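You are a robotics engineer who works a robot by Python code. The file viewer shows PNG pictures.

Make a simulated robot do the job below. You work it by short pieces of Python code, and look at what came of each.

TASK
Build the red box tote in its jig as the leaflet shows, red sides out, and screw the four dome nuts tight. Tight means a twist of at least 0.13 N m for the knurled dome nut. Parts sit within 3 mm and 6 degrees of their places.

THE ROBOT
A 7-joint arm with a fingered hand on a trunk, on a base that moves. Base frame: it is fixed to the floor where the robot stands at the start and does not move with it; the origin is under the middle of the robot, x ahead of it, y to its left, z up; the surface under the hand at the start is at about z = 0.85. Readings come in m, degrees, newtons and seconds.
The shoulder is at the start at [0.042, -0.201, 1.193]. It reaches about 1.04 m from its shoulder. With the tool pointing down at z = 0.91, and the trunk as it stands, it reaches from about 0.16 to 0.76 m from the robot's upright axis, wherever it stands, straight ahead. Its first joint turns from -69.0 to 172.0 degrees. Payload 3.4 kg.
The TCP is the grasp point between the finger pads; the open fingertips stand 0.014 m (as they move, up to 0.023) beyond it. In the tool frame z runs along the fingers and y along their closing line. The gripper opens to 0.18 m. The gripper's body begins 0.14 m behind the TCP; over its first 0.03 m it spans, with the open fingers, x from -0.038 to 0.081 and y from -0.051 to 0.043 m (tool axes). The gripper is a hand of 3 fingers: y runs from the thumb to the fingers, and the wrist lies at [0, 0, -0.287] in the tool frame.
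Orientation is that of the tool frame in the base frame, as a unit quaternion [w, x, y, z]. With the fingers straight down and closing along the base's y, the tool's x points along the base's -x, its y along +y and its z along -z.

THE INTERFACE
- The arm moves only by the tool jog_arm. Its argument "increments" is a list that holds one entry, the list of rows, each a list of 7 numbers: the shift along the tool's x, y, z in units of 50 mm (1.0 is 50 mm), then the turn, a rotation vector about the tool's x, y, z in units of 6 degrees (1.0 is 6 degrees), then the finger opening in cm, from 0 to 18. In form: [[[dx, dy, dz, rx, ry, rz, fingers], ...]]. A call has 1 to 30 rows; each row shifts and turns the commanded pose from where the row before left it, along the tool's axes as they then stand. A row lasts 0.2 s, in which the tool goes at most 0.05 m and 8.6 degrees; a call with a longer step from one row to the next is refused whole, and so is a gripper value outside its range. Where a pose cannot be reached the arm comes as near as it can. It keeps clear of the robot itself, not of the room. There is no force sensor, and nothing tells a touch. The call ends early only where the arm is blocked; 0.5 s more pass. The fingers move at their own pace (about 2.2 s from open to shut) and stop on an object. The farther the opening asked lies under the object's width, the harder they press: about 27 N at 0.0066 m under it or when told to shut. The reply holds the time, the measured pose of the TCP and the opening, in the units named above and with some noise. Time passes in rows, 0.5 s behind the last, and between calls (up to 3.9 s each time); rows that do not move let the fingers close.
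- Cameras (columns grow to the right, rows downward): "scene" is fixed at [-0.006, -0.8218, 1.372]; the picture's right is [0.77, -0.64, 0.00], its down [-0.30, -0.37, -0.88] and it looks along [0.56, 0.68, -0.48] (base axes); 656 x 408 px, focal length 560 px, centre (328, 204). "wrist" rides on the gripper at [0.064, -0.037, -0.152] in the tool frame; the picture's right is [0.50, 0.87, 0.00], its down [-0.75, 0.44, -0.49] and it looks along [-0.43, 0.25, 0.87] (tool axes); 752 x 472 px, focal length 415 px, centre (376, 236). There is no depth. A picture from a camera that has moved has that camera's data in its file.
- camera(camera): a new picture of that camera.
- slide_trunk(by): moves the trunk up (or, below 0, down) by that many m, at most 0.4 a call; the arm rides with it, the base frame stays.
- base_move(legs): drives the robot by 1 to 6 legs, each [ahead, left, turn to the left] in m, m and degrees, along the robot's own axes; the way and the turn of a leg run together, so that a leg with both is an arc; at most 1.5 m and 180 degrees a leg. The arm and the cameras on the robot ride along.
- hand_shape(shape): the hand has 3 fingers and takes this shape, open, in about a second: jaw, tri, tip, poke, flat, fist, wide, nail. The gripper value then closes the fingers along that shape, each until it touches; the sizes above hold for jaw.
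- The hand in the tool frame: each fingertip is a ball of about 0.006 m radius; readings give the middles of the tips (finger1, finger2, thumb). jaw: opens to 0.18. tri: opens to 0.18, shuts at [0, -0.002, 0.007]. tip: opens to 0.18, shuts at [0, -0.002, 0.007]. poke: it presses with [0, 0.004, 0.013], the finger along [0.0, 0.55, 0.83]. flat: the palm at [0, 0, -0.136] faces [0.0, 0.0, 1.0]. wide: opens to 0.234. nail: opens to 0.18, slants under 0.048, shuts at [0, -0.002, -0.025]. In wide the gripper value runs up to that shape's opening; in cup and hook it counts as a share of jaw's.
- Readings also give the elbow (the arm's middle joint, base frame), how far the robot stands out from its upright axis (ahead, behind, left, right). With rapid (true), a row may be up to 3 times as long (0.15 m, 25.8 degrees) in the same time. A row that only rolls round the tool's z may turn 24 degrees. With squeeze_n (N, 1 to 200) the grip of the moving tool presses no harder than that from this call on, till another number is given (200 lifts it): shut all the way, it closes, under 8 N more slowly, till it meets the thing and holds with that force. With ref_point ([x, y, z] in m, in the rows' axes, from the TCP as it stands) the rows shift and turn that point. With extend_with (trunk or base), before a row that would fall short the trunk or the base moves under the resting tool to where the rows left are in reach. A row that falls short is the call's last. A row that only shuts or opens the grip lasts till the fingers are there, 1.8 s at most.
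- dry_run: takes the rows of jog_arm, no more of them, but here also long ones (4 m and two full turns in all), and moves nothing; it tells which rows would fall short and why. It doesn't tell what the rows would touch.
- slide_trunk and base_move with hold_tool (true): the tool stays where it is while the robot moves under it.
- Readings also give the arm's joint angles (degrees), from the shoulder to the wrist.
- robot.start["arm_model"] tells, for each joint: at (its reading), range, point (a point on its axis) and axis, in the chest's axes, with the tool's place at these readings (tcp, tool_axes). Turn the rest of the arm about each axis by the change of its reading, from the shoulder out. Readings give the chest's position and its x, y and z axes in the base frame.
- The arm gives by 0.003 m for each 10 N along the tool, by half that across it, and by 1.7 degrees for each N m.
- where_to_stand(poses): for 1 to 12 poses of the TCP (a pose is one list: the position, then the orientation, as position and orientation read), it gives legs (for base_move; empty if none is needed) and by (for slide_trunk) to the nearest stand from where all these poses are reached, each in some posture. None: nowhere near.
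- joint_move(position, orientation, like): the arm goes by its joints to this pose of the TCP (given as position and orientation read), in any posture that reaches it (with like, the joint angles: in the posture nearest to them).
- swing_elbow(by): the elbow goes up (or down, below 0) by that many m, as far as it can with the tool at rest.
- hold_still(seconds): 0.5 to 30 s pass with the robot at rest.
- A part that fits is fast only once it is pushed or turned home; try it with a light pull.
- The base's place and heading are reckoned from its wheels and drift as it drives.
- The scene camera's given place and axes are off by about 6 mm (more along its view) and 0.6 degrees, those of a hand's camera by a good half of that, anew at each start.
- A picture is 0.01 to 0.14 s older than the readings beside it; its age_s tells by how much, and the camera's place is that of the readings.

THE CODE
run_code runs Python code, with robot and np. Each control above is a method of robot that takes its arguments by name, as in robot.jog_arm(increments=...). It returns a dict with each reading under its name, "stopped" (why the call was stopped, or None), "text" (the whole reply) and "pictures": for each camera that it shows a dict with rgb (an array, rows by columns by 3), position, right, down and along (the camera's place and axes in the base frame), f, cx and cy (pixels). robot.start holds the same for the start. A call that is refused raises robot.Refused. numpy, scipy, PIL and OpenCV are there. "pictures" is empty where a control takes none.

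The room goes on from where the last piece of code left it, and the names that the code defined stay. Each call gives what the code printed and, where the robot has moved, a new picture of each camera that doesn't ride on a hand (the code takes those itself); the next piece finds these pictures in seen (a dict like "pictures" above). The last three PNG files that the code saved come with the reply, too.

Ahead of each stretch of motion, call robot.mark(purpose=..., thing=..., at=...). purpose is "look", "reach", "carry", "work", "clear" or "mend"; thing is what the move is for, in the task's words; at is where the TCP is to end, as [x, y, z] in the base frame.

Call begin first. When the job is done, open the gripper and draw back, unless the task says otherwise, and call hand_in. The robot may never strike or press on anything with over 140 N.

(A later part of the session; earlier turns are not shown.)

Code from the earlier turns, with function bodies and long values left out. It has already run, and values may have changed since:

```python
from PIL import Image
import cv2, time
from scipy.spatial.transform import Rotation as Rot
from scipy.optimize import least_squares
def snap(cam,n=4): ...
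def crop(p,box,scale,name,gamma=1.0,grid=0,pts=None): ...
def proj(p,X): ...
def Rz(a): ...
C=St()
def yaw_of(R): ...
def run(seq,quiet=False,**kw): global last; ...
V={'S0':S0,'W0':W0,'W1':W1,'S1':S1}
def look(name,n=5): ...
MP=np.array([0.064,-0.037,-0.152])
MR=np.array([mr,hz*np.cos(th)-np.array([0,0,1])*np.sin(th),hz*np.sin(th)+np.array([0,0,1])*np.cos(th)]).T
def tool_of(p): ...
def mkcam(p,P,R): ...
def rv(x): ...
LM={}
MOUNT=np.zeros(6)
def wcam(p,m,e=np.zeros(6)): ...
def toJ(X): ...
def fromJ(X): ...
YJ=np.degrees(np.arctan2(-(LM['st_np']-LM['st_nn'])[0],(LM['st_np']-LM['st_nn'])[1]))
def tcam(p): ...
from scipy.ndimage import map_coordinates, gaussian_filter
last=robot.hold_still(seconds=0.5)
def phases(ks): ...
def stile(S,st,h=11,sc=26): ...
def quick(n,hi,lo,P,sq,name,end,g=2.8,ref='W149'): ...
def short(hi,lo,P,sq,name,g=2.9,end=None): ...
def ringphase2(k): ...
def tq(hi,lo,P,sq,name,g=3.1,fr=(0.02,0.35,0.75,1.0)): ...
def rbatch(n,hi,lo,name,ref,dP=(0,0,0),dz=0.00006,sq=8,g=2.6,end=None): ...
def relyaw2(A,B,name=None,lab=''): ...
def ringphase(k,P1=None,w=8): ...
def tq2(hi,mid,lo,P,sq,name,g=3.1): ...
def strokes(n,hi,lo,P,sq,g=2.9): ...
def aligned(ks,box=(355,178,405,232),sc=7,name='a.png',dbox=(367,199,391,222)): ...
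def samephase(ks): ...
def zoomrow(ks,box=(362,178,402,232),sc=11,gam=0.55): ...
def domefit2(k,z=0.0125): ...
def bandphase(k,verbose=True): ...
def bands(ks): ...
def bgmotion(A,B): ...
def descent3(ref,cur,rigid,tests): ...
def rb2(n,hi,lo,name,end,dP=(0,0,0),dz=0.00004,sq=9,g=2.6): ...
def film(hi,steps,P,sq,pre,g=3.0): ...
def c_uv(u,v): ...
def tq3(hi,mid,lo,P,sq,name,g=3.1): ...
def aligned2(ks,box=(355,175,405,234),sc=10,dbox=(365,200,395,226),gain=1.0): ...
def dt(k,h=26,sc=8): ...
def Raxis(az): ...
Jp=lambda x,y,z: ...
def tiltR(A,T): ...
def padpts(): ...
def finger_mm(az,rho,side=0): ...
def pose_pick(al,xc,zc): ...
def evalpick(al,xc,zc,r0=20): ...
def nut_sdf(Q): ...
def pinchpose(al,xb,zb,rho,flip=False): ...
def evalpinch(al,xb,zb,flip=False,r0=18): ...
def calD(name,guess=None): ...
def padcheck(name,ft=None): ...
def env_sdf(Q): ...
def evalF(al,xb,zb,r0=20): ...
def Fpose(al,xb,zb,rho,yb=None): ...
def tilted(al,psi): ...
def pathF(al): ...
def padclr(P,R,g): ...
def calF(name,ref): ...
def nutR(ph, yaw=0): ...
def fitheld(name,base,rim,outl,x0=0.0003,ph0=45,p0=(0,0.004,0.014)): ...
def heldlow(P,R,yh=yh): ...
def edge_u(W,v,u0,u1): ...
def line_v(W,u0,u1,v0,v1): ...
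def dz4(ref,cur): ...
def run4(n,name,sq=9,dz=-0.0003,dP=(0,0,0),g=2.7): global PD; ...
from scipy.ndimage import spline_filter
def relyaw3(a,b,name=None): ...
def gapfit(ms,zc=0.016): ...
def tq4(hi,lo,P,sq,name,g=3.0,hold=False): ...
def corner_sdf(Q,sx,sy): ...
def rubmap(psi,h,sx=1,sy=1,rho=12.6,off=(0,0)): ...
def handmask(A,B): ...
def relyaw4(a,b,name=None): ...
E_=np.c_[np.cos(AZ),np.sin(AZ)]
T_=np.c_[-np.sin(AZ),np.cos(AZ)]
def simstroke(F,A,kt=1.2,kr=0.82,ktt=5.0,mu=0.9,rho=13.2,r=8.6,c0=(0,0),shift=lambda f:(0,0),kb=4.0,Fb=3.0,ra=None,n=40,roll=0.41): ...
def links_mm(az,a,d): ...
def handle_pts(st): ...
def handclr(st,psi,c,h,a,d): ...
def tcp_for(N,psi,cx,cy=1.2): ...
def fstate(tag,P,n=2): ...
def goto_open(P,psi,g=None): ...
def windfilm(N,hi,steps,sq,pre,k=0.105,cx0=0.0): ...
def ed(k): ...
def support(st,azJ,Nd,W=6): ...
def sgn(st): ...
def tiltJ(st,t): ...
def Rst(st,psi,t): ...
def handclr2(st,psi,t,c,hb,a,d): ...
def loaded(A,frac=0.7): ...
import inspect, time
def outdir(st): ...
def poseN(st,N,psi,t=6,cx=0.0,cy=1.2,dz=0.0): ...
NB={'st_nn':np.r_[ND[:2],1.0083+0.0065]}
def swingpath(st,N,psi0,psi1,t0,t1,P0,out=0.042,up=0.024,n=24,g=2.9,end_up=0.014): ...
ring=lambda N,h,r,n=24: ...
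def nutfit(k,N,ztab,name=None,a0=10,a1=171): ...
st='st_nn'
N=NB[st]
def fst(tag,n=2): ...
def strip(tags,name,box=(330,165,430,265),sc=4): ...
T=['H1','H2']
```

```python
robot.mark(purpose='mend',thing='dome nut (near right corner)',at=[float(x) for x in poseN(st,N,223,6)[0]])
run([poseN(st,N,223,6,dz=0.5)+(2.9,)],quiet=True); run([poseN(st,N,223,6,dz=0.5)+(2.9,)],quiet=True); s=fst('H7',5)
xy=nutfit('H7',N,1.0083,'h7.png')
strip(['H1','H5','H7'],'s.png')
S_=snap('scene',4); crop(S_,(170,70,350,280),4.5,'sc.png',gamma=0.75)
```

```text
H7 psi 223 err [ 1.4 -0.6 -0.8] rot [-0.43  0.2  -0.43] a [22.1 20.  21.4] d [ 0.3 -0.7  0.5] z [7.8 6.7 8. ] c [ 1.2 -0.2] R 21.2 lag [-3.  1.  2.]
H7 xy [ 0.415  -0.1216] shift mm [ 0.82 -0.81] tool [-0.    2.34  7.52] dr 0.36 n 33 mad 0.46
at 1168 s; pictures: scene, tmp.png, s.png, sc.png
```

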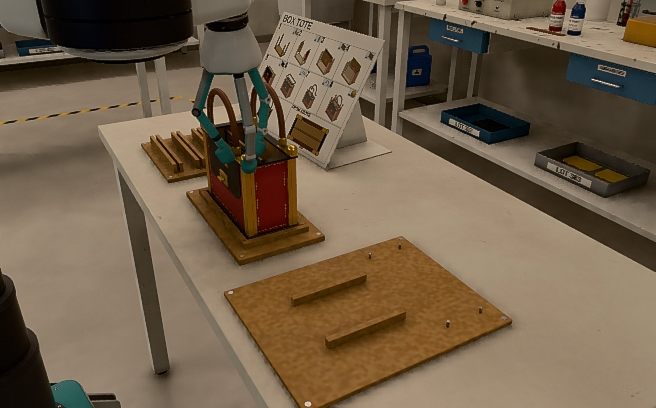

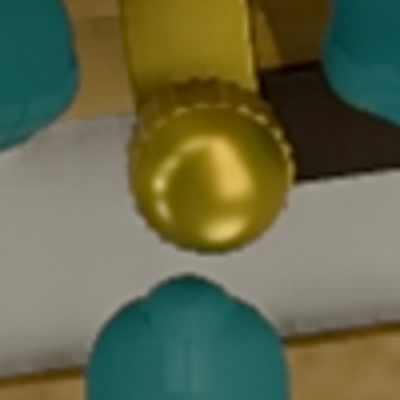

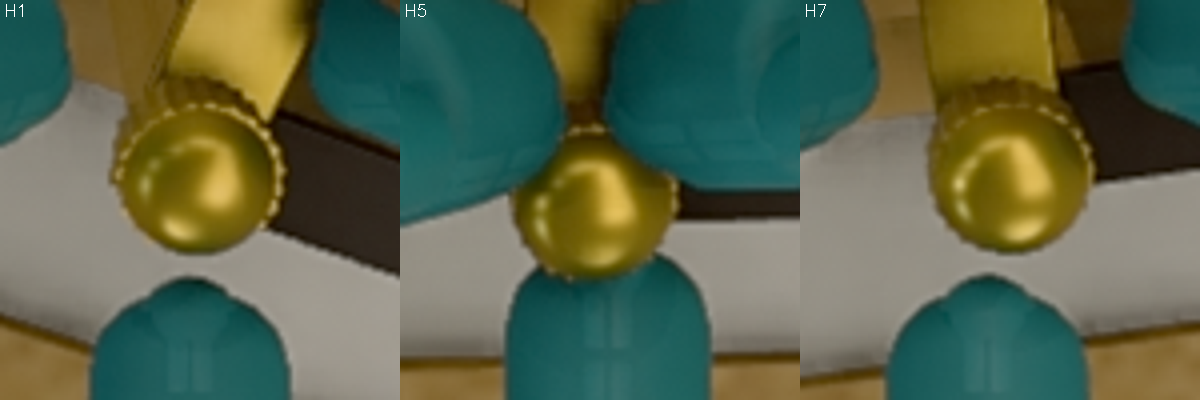

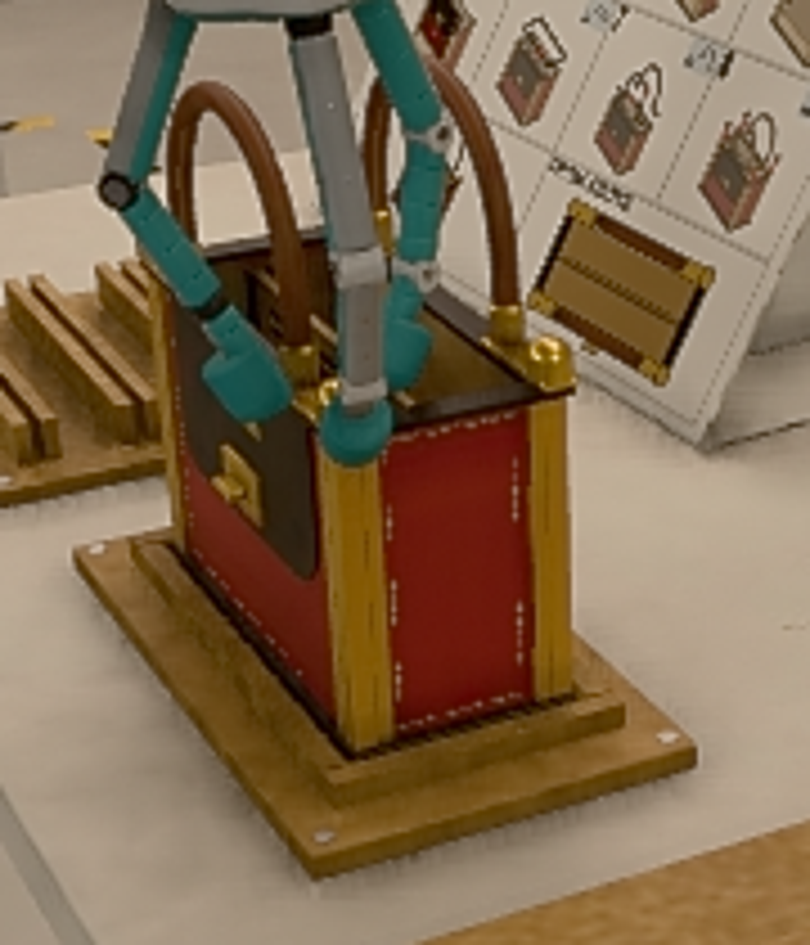

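```python
def ringphase(k,N,ztab=1.0083,h=0.0072,xy=None,verbose=True):
    W=V[k]; tc=tcam(W); P,R=W['cmd']; rgb=W['rgb']
    if xy is None: xy=nutfit(k,N,ztab)
    tb=np.radians(np.arange(0,360,1.0)); rr=np.linspace(0.0070,0.0105,15)
    X=np.stack([xy[0]+np.outer(rr,np.cos(tb)),xy[1]+np.outer(rr,np.sin(tb)),np.full((len(rr),len(tb)),ztab+h)],-1).reshape(-1,3); U=proj(tc,(X-P)@R)
    col=np.stack([map_coordinates(rgb[150:280,310:450,c],[U[:,1]-150.5,U[:,0]-310.5],order=3) for c in range(3)],-1).reshape(len(rr),-1,3)
    im=cv2.resize((np.clip(col[::-1]/200,0,1)**0.7*255).astype(np.uint8),(1440,75),interpolation=cv2.INTER_CUBIC); cv2.putText(im,k,(2,14),0,0.5,(255,255,255),1)
    for a in range(0,360,15): cv2.line(im,(a*4,70),(a*4,75),(0,255,255),1)
    return im,col
ims=[]; XY={}
for k in ['H0','H1','H2','H3','H4','H5','H6','H7']:
    XY[k]=nutfit(k,N,1.0083); im,col=ringphase(k,N,xy=XY[k]); ims.append(im)
Image.fromarray(np.vstack(ims)).save('r.png')
ims=[crop(V[t],(345,180,415,245),8,'tmp.png',gamma=0.7) for t in ['H1','H2','H3','H4','H5','H7']]
Image.fromarray(np.vstack([np.hstack(ims[:3]),np.hstack(ims[3:])])).save('s.png')
```

```text
H0 xy [ 0.4143 -0.1206] shift mm [0.06 0.19] tool [ 0.77  0.73 21.11] dr 1.02 n 33 mad 0.32
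H1 xy [ 0.4141 -0.1207] shift mm [-0.08  0.09] tool [0.06 1.1  7.  ] dr 0.96 n 33 mad 0.34
H2 xy [ 0.4139 -0.1194] shift mm [-0.31  1.44] tool [1.3  0.5  7.06] dr 1.32 n 33 mad 1.63
H3 xy [ 0.4139 -0.1184] shift mm [-0.28  2.42] tool [2.48 0.26 3.14] dr 1.10 n 32 mad 1.40
H4 xy [ 0.4144 -0.1184] shift mm [0.22 2.37] tool [2.08 0.4  2.69] dr 0.52 n 27 mad 1.02
H5 xy [ 0.4135 -0.1201] shift mm [-0.69  0.68] tool [-0.41  0.38  2.01] dr 0.89 n 33 mad 1.21
Traceback (most recent call last):
  File "code421", line 12, in <module>
    XY[k]=nutfit(k,N,1.0083); im,col=ringphase(k,N,xy=XY[k]); ims.append(im)
          ~~~~~~^^^^^^^^^^^^
  File "code416", line 17, in nutfit
    s=least_squares(f,np.r_[xy,0],x_scale=0.001,loss='soft_l1',max_nfev=10); xy=s.x[:2]
  File "code416", line 16, in <lambda>
    f=lambda y: np.r_[((pr(y[:2])@ns.T).max(0)+y[2]*1000-(pts*ns).sum(1))/0.3,y[2]/0.0003]
                        ~~~~~~~~~^~~~~
ValueError: matmul: Input operand 1 has a mismatch in its core dimension 0, with gufunc signature (n?,k),(k,m?)->(n?,m?) (size 0 is different from 2)
at 1168 s; pictures: none, as the robot has not moved
```

```python
ims=[crop(V[t],(348,182,414,240),8,'tmp.png',gamma=0.7) for t in ['H1','H2','H3','H4','H5','H7']]
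for im,t in zip(ims,['H1 254','H2 254','H3 248','H4 240','H5 231','H7 223']): cv2.putText(im,t,(4,16),0,0.55,(255,255,255),1)
Image.fromarray(np.vstack([np.hstack(ims[:3]),np.hstack(ims[3:])])).save('s.png')
def teeth(k,z=0.0062,c0=(0,1.2),span=3.0):
    W=V[k]; tc=tcam(W); rgb=W['rgb']; Lm=np.log(rgb[...,0]+10); hp=gaussian_filter(Lm,0.5)-gaussian_filter(Lm,1.6)
    fing=cv2.dilate((rgb[...,1]>rgb[...,0]*1.02).astype(np.uint8)*(rgb[...,2]>rgb[...,0]*1.1),np.ones((3,3),np.uint8)).astype(float)
    R=W['cmd'][1]; tb=np.radians(np.arange(0,360,1.5)); ringv=np.c_[np.cos(tb),np.sin(tb),0*tb]@R; out=[]
    for cx in np.arange(-span,span+.01,0.15):
        for cy in np.arange(-span,span+.01,0.15):
            U=proj(tc,np.array([c0[0]+cx,c0[1]+cy,z*1000])/1000+0.0086*ringv); I=map_coordinates(hp,[U[:,1]-.5,U[:,0]-.5],order=1); m=map_coordinates(fing,[U[:,1]-.5,U[:,0]-.5],order=1)<0.3
            F=(I*m*np.exp(24j*tb)).sum(); out.append((abs(F)+0.5*(I*m).sum(),c0[0]+cx,c0[1]+cy,np.degrees(np.angle(F))/24%15,abs(F),m.mean()))
    out=np.array(out); o=out[np.argsort(-out[:,0])]; b=o[0]; alt=[x for x in o if np.hypot(x[1]-b[1],x[2]-b[2])>0.9][0]
    print(k,'psi %.0f'%(yaw_of(R)%360),'c',b[1:3].round(2),'world phase %.1f'%b[3],'score %.2f amp %.2f vis %.2f'%(b[0],b[4],b[5]),'| alt',alt[:4].round(2)); return b
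for k in ['H1','H2','H3','H4','H5','H6','H7']: teeth(k)
```

```text
H1 psi 254 c [-1.05  1.8 ] world phase 5.6 score 24.23 amp 7.94 vis 1.00 | alt [12.35 -1.95  2.1  12.14]
H2 psi 254 c [-1.05  1.8 ] world phase 5.8 score 18.31 amp 5.75 vis 0.51 | alt [10.17 -1.65  2.55  9.12]
H3 psi 248 c [-1.35  2.85] world phase 4.2 score 20.18 amp 6.78 vis 0.53 | alt [11.3  -1.95  1.65 10.32]
H4 psi 240 c [-2.4  2.7] world phase 5.2 score 12.67 amp 3.88 vis 0.49 | alt [ 9.09 -2.7   1.8  13.52]
H5 psi 231 c [-1.2  4.2] world phase 9.4 score 7.29 amp 2.80 vis 0.52 | alt [ 5.29 -2.25  4.2   2.19]
H6 psi 223 c [1.65 2.55] world phase 5.1 score 8.12 amp 2.59 vis 0.31 | alt [ 5.55  2.25  3.3  11.05]
H7 psi 223 c [-0.45  3.15] world phase 8.1 score 14.37 amp 5.15 vis 1.00 | alt [ 6.28 -0.45  2.25  1.73]
at 1168 s; pictures: tmp.png, s.png
```

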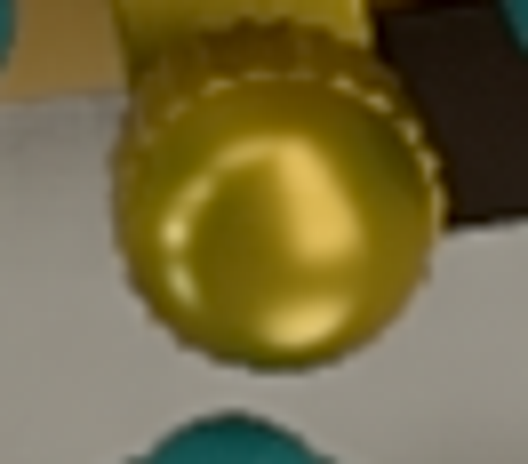

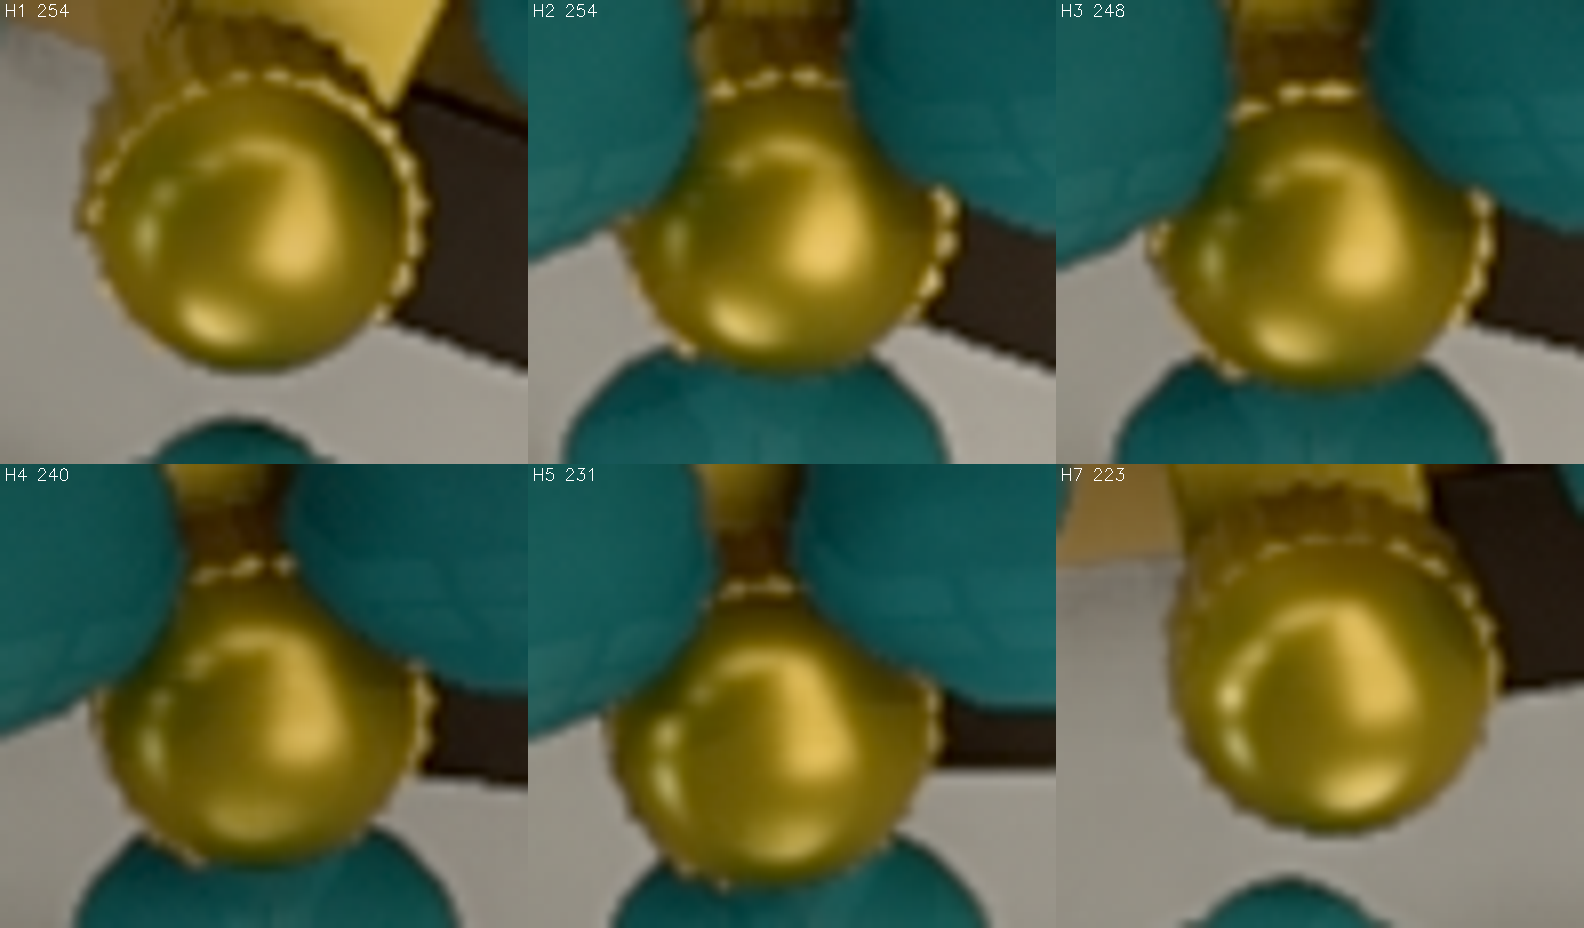

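```python
a=np.clip(V['H5']['rgb'],0,255).astype(np.uint8); b=np.clip(V['H6']['rgb'],0,255).astype(np.uint8); c=np.clip(V['H2']['rgb'],0,255).astype(np.uint8)
g=lambda x:((x/255.)**0.7*255).astype(np.uint8)
Image.fromarray(np.vstack([g(a),g(b)])).resize((1128,1416),Image.BICUBIC).save('s.png')
mix=np.stack([g(c)[...,1],g(a)[...,1],g(a)[...,1]],-1)
Image.fromarray(mix).resize((1504,944),Image.BICUBIC).save('m.png')
for k in ['H1','H2','H3','H4','H5','H6','H7']: print(k,V[k]['read']['finger_gap'],V[k]['read']['fingertips'])
```

```text
H1 0.0296 [[0.0195, 0.0109, 0.007], [-0.0184, 0.0102, 0.0075], [0.0007, -0.021, 0.0072]]
H2 0.014 [[0.0118, 0.0063, 0.0067], [-0.0125, 0.0065, 0.0065], [0.0009, -0.0106, 0.0061]]
H3 0.0141 [[0.0105, 0.0062, 0.0068], [-0.0117, 0.0077, 0.0068], [-0.0008, -0.0093, 0.0063]]
H4 0.0141 [[0.0112, 0.004, 0.0061], [-0.0121, 0.0087, 0.007], [-0.0008, -0.0093, 0.0063]]
H5 0.0149 [[0.0102, 0.0034, 0.0058], [-0.0124, 0.0087, 0.0082], [-0.0008, -0.0093, 0.0063]]
H6 0.0107 [[-0.0083, 0.0088, 0.0025], [-0.008, -0.0011, 0.0046], [0.0002, -0.0093, 0.0045]]
H7 0.0279 [[0.019, 0.0113, 0.0078], [-0.017, 0.0106, 0.0067], [0.0005, -0.0214, 0.008]]
at 1168 s; pictures: s.png, m.png
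```

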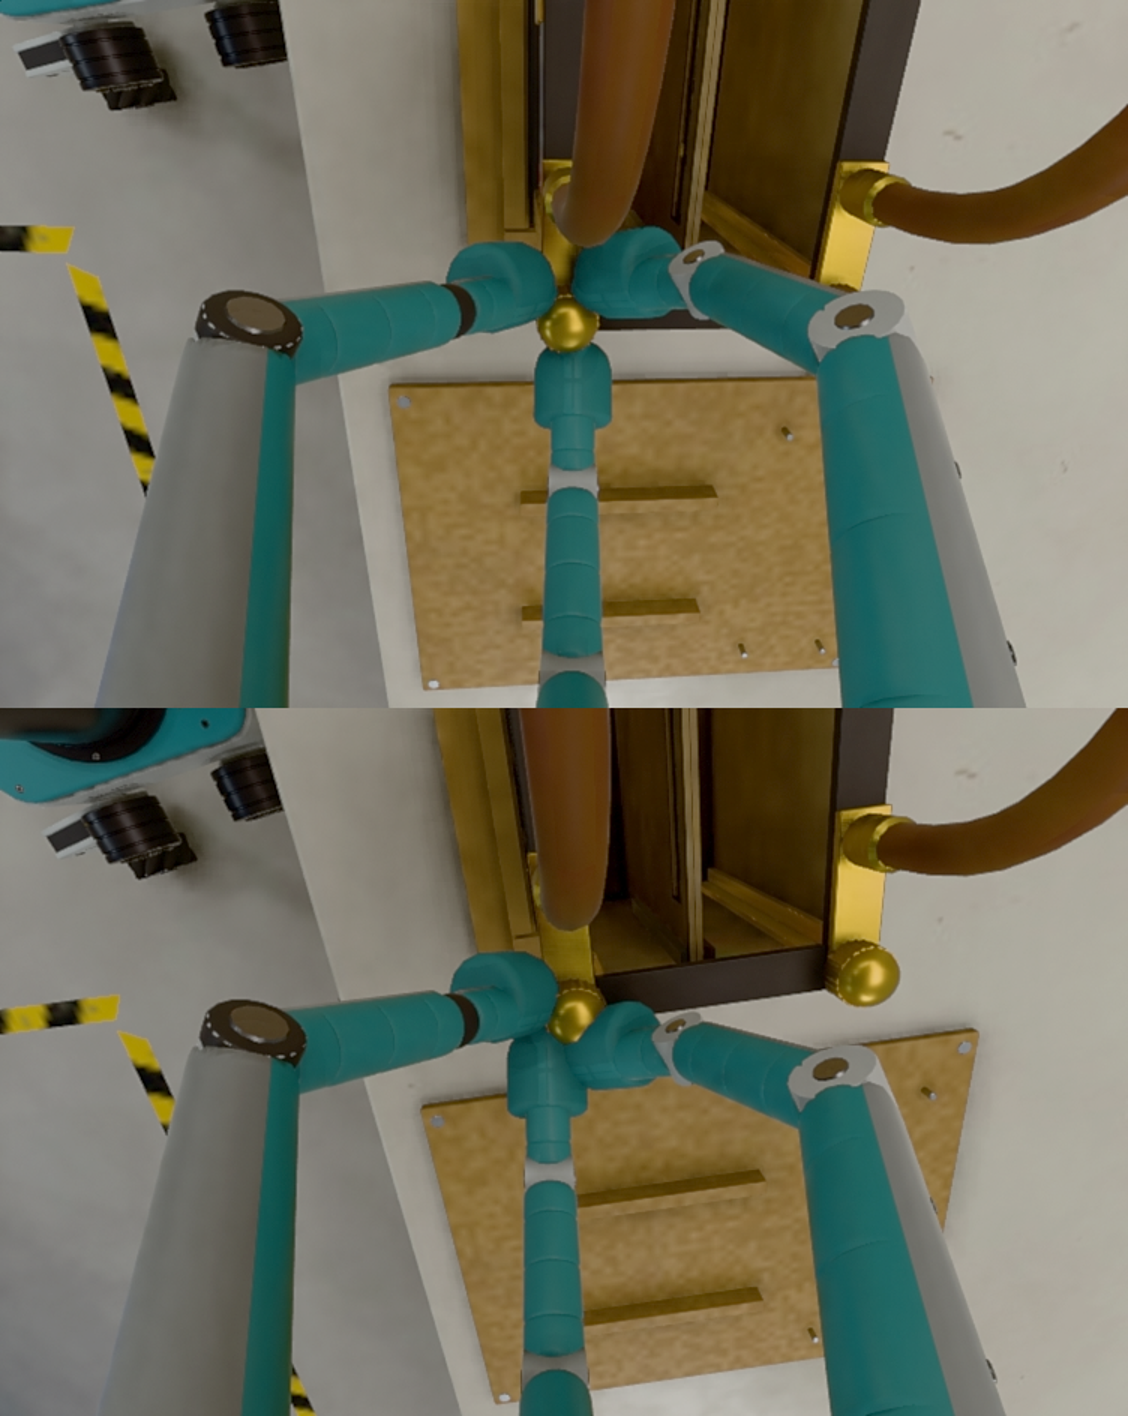

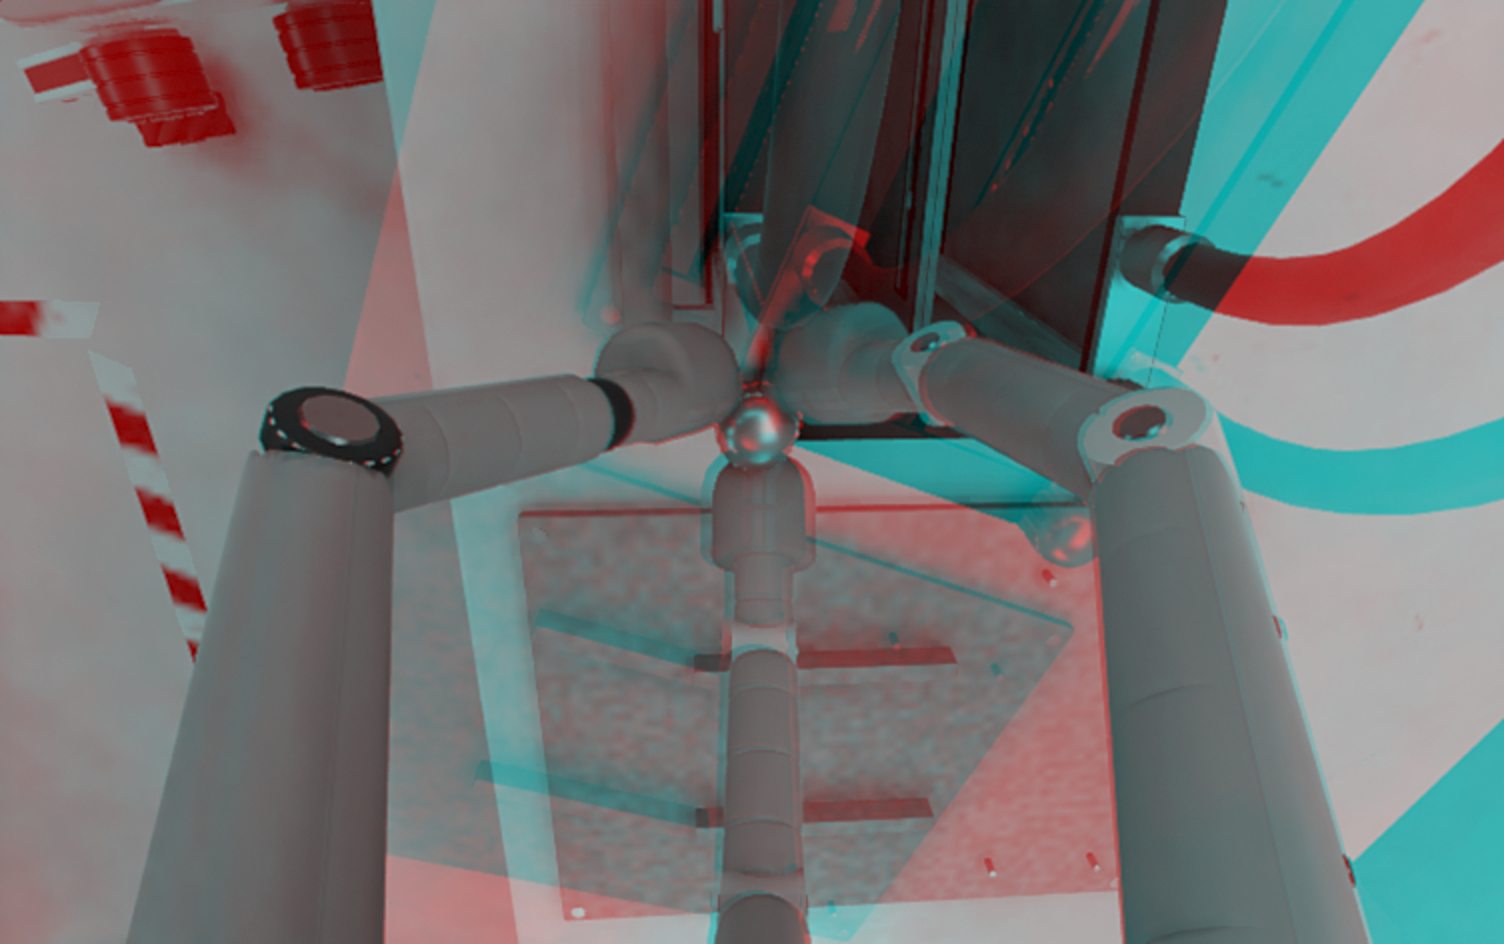

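```python
for k,v in LM.items(): print(k,np.round(v,4),end='; ')
print(); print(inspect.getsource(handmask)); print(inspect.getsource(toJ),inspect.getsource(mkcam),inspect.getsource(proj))
for k in ['H1','H7']:
    W=V[k]; cam=wcam(W,MOUNT); im=(np.clip(W['rgb']/255,0,1)**0.7*255).astype(np.uint8); im=cv2.resize(im,None,fx=2,fy=2,interpolation=cv2.INTER_CUBIC)
    for n_,X in LM.items():
        X=np.array(X)
        if X.shape!=(3,) or (X-cam['position'])@cam['along']<0.03: continue
        u,v=proj(cam,X)*2
        if 0<u<1504 and 0<v<944: cv2.drawMarker(im,(int(u),int(v)),(255,0,255),cv2.MARKER_CROSS,9,1); cv2.putText(im,n_,(int(u)+5,int(v)-5),0,0.45,(255,255,255),1)
    Image.fromarray(im).save('lm_%s.png'%k)
```

```text
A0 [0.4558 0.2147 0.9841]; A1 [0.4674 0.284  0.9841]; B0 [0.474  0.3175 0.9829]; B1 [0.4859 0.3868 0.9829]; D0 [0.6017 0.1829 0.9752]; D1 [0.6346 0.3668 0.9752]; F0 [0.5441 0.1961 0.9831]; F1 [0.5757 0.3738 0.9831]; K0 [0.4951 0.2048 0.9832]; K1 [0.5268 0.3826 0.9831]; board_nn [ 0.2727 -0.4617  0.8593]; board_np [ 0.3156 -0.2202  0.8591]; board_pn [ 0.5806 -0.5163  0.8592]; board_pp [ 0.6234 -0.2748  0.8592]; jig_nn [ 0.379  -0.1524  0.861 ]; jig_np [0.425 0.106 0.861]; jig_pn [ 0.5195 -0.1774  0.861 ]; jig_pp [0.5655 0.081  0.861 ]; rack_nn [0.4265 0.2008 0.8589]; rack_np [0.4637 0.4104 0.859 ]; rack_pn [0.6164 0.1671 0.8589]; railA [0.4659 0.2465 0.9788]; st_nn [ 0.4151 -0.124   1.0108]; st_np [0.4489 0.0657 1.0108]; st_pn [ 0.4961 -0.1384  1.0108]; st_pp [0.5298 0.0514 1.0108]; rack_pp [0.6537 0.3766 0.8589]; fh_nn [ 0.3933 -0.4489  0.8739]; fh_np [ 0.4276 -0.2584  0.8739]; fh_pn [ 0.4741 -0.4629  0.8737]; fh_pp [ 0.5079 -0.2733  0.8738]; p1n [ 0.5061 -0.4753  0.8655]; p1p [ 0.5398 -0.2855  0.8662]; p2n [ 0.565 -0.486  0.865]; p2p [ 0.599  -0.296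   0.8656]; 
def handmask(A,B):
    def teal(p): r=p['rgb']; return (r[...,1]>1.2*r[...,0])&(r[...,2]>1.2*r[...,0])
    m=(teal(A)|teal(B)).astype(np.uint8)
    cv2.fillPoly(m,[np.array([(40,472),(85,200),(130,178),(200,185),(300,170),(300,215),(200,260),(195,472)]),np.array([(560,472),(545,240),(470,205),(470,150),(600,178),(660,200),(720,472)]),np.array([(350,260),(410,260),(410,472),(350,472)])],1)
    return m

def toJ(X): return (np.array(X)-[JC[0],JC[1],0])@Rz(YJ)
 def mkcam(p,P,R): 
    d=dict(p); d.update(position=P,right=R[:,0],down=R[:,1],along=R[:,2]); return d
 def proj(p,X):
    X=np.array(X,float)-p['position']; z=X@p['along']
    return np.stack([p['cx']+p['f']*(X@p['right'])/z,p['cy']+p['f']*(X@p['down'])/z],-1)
at 1168 s; pictures: lm_H1.png, lm_H7.png
```

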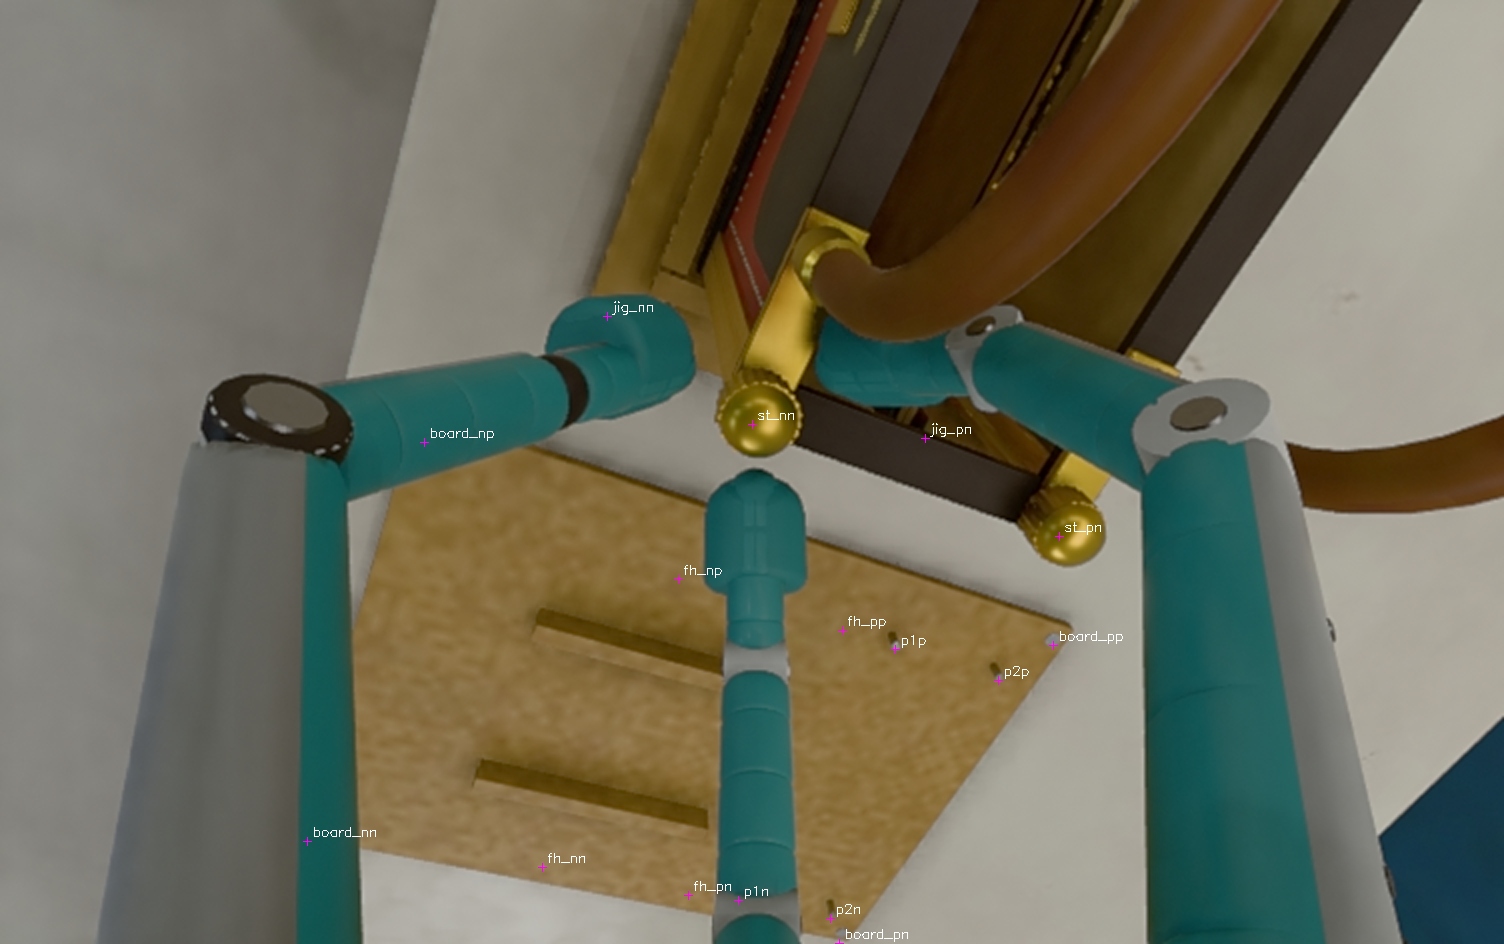

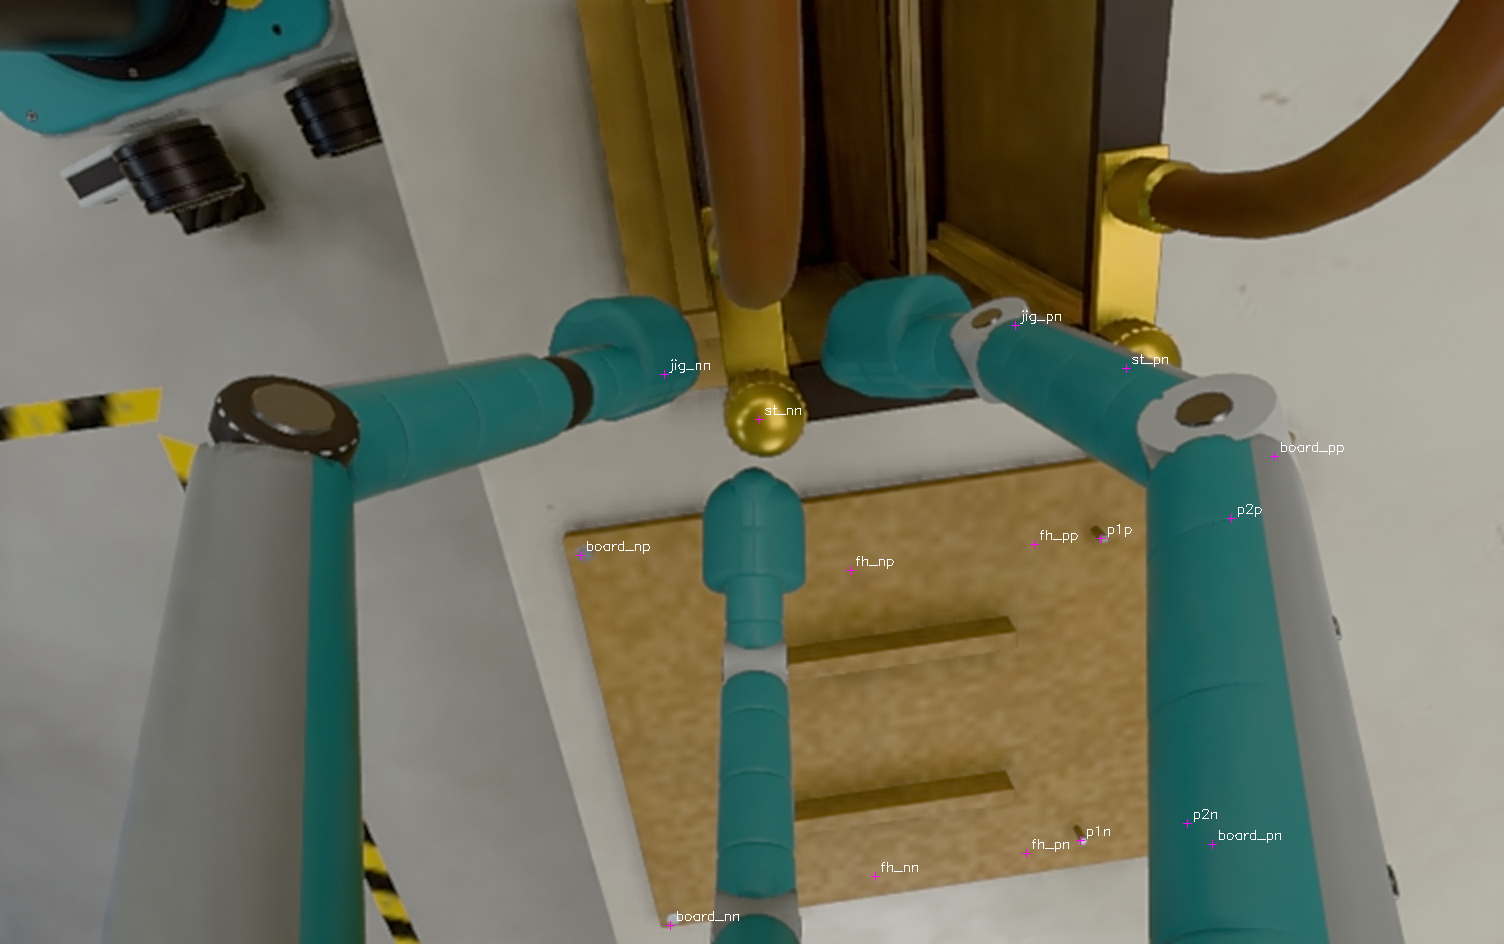

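```python
def cmdcam(W,e=np.zeros(6)):
    P,R=W['cmd']; P=P+e[:3]; R=rv(e[3:])@R
    return mkcam(W,P+R@(MP+MOUNT[:3]),R@MR@rv(MOUNT[3:]))
def rays(cam,uu,vv): return cam['along']+np.outer((uu+.5-cam['cx'])/cam['f'],cam['right'])+np.outer((vv+.5-cam['cy'])/cam['f'],cam['down'])
def boxmask(cam):
    m=np.zeros((472,752),np.uint8)
    corners=np.array([np.r_[LM[k][:2]+0.016*np.sign(LM[k][:2]-np.array([0.4724,-0.0363])),z] for k in ('st_nn','st_np','st_pn','st_pp') for z in (0.865,1.025)]+[np.r_[(LM[a_][:2]*f+LM[b_][:2]*(1-f)),1.10] for a_,b_ in(('st_nn','st_np'),('st_pn','st_pp')) for f in (0.25,0.75)])
    corners=corners[(corners-cam['position'])@cam['along']>0.02]
    cv2.fillConvexPoly(m,cv2.convexHull(np.clip(proj(cam,corners),-3000,3000).astype(np.int32)),1); return m
def regtable(a,b,ea,e0=None,name=None):
    A,B=V[a],V[b]; ga=gaussian_filter(A['rgb'].mean(2),0.9); gb=gaussian_filter(B['rgb'].mean(2),0.9); cam=cmdcam(A,ea); e0=ea.copy() if e0 is None else e0
    hm=cv2.dilate(handmask(A,B),np.ones((15,15),np.uint8)); free=~((hm|boxmask(cam))>0); freeb=~((hm|boxmask(cmdcam(B,e0)))>0)
    gy,gx=np.gradient(ga); g=np.hypot(gx,gy); g[:6]=g[-6:]=0; g[:,:6]=g[:,-6:]=0
    vv,uu=np.nonzero((g>1.2)&free); d=rays(cam,uu,vv); on=lambda z: cam['position']+d*((z-cam['position'][2])/np.minimum(d[:,2],-0.05))[:,None]
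    X=on(0.859); Jt=(X-fromJ([0,0,0]))@Rz(YJ)*1000
    def inq(keys,mg):
        Q=np.array([LM[k][:2] for k in keys]); c=Q.mean(0); Q=c+(Q-c)*(1+mg/np.linalg.norm(Q-c,axis=1))[:,None]
        from scipy.spatial import Delaunay
        return Delaunay(Q).find_simplex(X[:,:2])>=0
    onb=inq(['board_nn','board_np','board_pp','board_pn'],0.018)|inq(['jig_nn','jig_np','jig_pp','jig_pn'],0.018)|inq(['rack_nn','rack_np','rack_pp','rack_pn'],0.018)
    X[~onb]=on(0.85)[~onb]; ok=(Jt[:,0]>-200)&(Jt[:,0]<240)&(Jt[:,1]>-480)&(Jt[:,1]<235)
    U=proj(cmdcam(B,e0),X); ok&=(U[:,0]>8)&(U[:,0]<744)&(U[:,1]>8)&(U[:,1]<464); ok[ok]=freeb[U[ok,1].astype(int),U[ok,0].astype(int)]
    sel=np.nonzero(ok)[0]
    if len(sel)>8000: sel=np.random.default_rng(0).choice(sel,8000,replace=False)
    X=X[sel]; vs,us=vv[sel],uu[sel]; x=np.r_[e0,0]
    for sg in (2.5,0.9):
        I0=gaussian_filter(A['rgb'].mean(2),sg)[vs,us]; sp=spline_filter(gaussian_filter(B['rgb'].mean(2),sg))
        def f(e):
            U=proj(cmdcam(B,e[:6]),X); return (map_coordinates(sp,[U[:,1]-.5,U[:,0]-.5],order=3,prefilter=False,mode='nearest')*(1+e[6])-I0)/2.0
        s=least_squares(f,x,x_scale=0.001,loss='soft_l1',max_nfev=14); x=s.x
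    de=x[:6]-ea; R=B['cmd'][1]
    print(a,'->',b,len(X),'give world',(de[:3]*1000).round(2),'tool',(R.T@de[:3]*1000).round(2),'rot tool',np.degrees(R.T@de[3:]).round(3),'mad %.2f'%np.median(np.abs(s.fun)))
    if name:
        im=np.clip(A['rgb'],0,255).astype(np.uint8).copy(); im[vs,us]=(0,255,255); Image.fromarray(im).save(name)
    return x[:6]
ea=np.array([0.0015,-0.0005,-0.004,0,0,0]); EH={'H1':ea}
t0=time.time()
for k in ['H0','H2','H3','H4','H5','H6','H7']: EH[k]=regtable('H1',k,ea,name='m.png' if k=='H5' else None)
print(time.time()-t0)
for k in ['H5','H6']: regtable('H7',k,ea)
```

```text
H1 -> H0 8000 give world [-0.08 -0.42 -0.4 ] tool [-0.45  0.02  0.37] rot tool [ 0.016 -0.011  0.167] mad 0.35
H1 -> H2 8000 give world [ 0.04 -0.24 -0.89] tool [-0.29  0.05  0.87] rot tool [-0.005 -0.036  0.024] mad 0.30
H1 -> H3 8000 give world [-0.17  0.15  1.89] tool [ 0.24 -0.1  -1.88] rot tool [-0.216  0.229 -0.398] mad 0.33
H1 -> H4 8000 give world [-0.18  0.47  2.48] tool [ 0.55 -0.28 -2.45] rot tool [-0.208  0.059 -0.433] mad 0.39
H1 -> H5 8000 give world [0.43 1.35 2.35] tool [ 1.55 -0.44 -2.22] rot tool [-0.164 -0.178 -0.481] mad 0.49
H1 -> H6 8000 give world [-2.09 -2.64  1.74] tool [-3.13  0.53 -2.07] rot tool [-0.369 -0.037 -0.395] mad 0.53
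H1 -> H7 8000 give world [0.09 1.03 1.56] tool [ 0.93 -0.66 -1.48] rot tool [-0.284  0.238 -0.277] mad 0.45
3.2167019844055176
H7 -> H5 8000 give world [0.39 0.27 0.2 ] tool [ 0.48  0.14 -0.15] rot tool [ 0.151 -0.463 -0.202] mad 0.54
H7 -> H6 8000 give world [-1.59 -3.52  1.57] tool [-3.39  1.52 -1.91] rot tool [ 0.027 -0.171 -0.003] mad 0.42
at 1168 s; pictures: m.png
```

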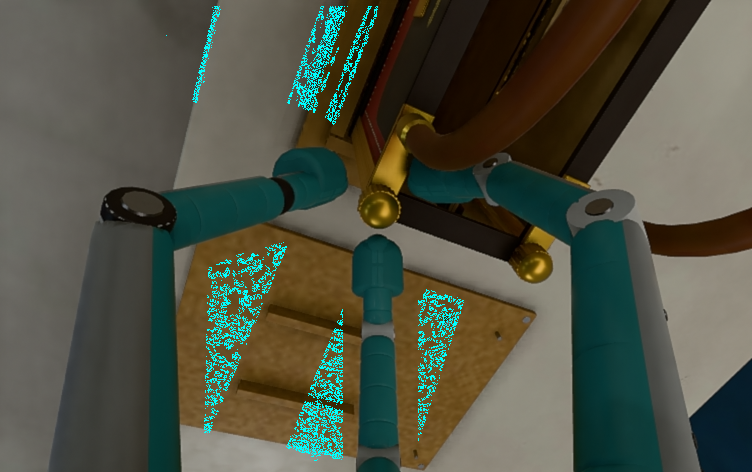

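```python
fst('H8',5)
g=lambda x:((np.clip(x,0,255)/255.)**0.7*255).astype(np.uint8)
mix=np.stack([g(V['now']['rgb'])[...,1],g(V['H8']['rgb'])[...,1],g(V['H8']['rgb'])[...,1]],-1)
Image.fromarray(mix).resize((1504,944),Image.BICUBIC).save('m.png')
ims=[crop(V[t],(260,120,520,310),3,'tmp.png',gamma=0.7) for t in ['now','H1','H7','H8']]
Image.fromarray(np.vstack([np.hstack(ims[:2]),np.hstack(ims[2:])])).save('s.png')
print(robot.start['arm_model'] if False else '', last['fingertips'], V['H8']['reply'])
```

```text
H8 psi 223 err [ 1.4 -0.6 -0.8] rot [-0.43  0.2  -0.43] a [22.1 20.  21.4] d [ 0.3 -0.7  0.5] z [7.8 6.7 8. ] c [ 1.2 -0.2] R 21.2 lag [-3.  1.  2.]
 [[0.019, 0.0113, 0.0078], [-0.017, 0.0106, 0.0067], [0.0005, -0.0214, 0.008]] {'stopped': None, 'taken': ''}
at 1168 s; pictures: m.png, tmp.png, s.png
```

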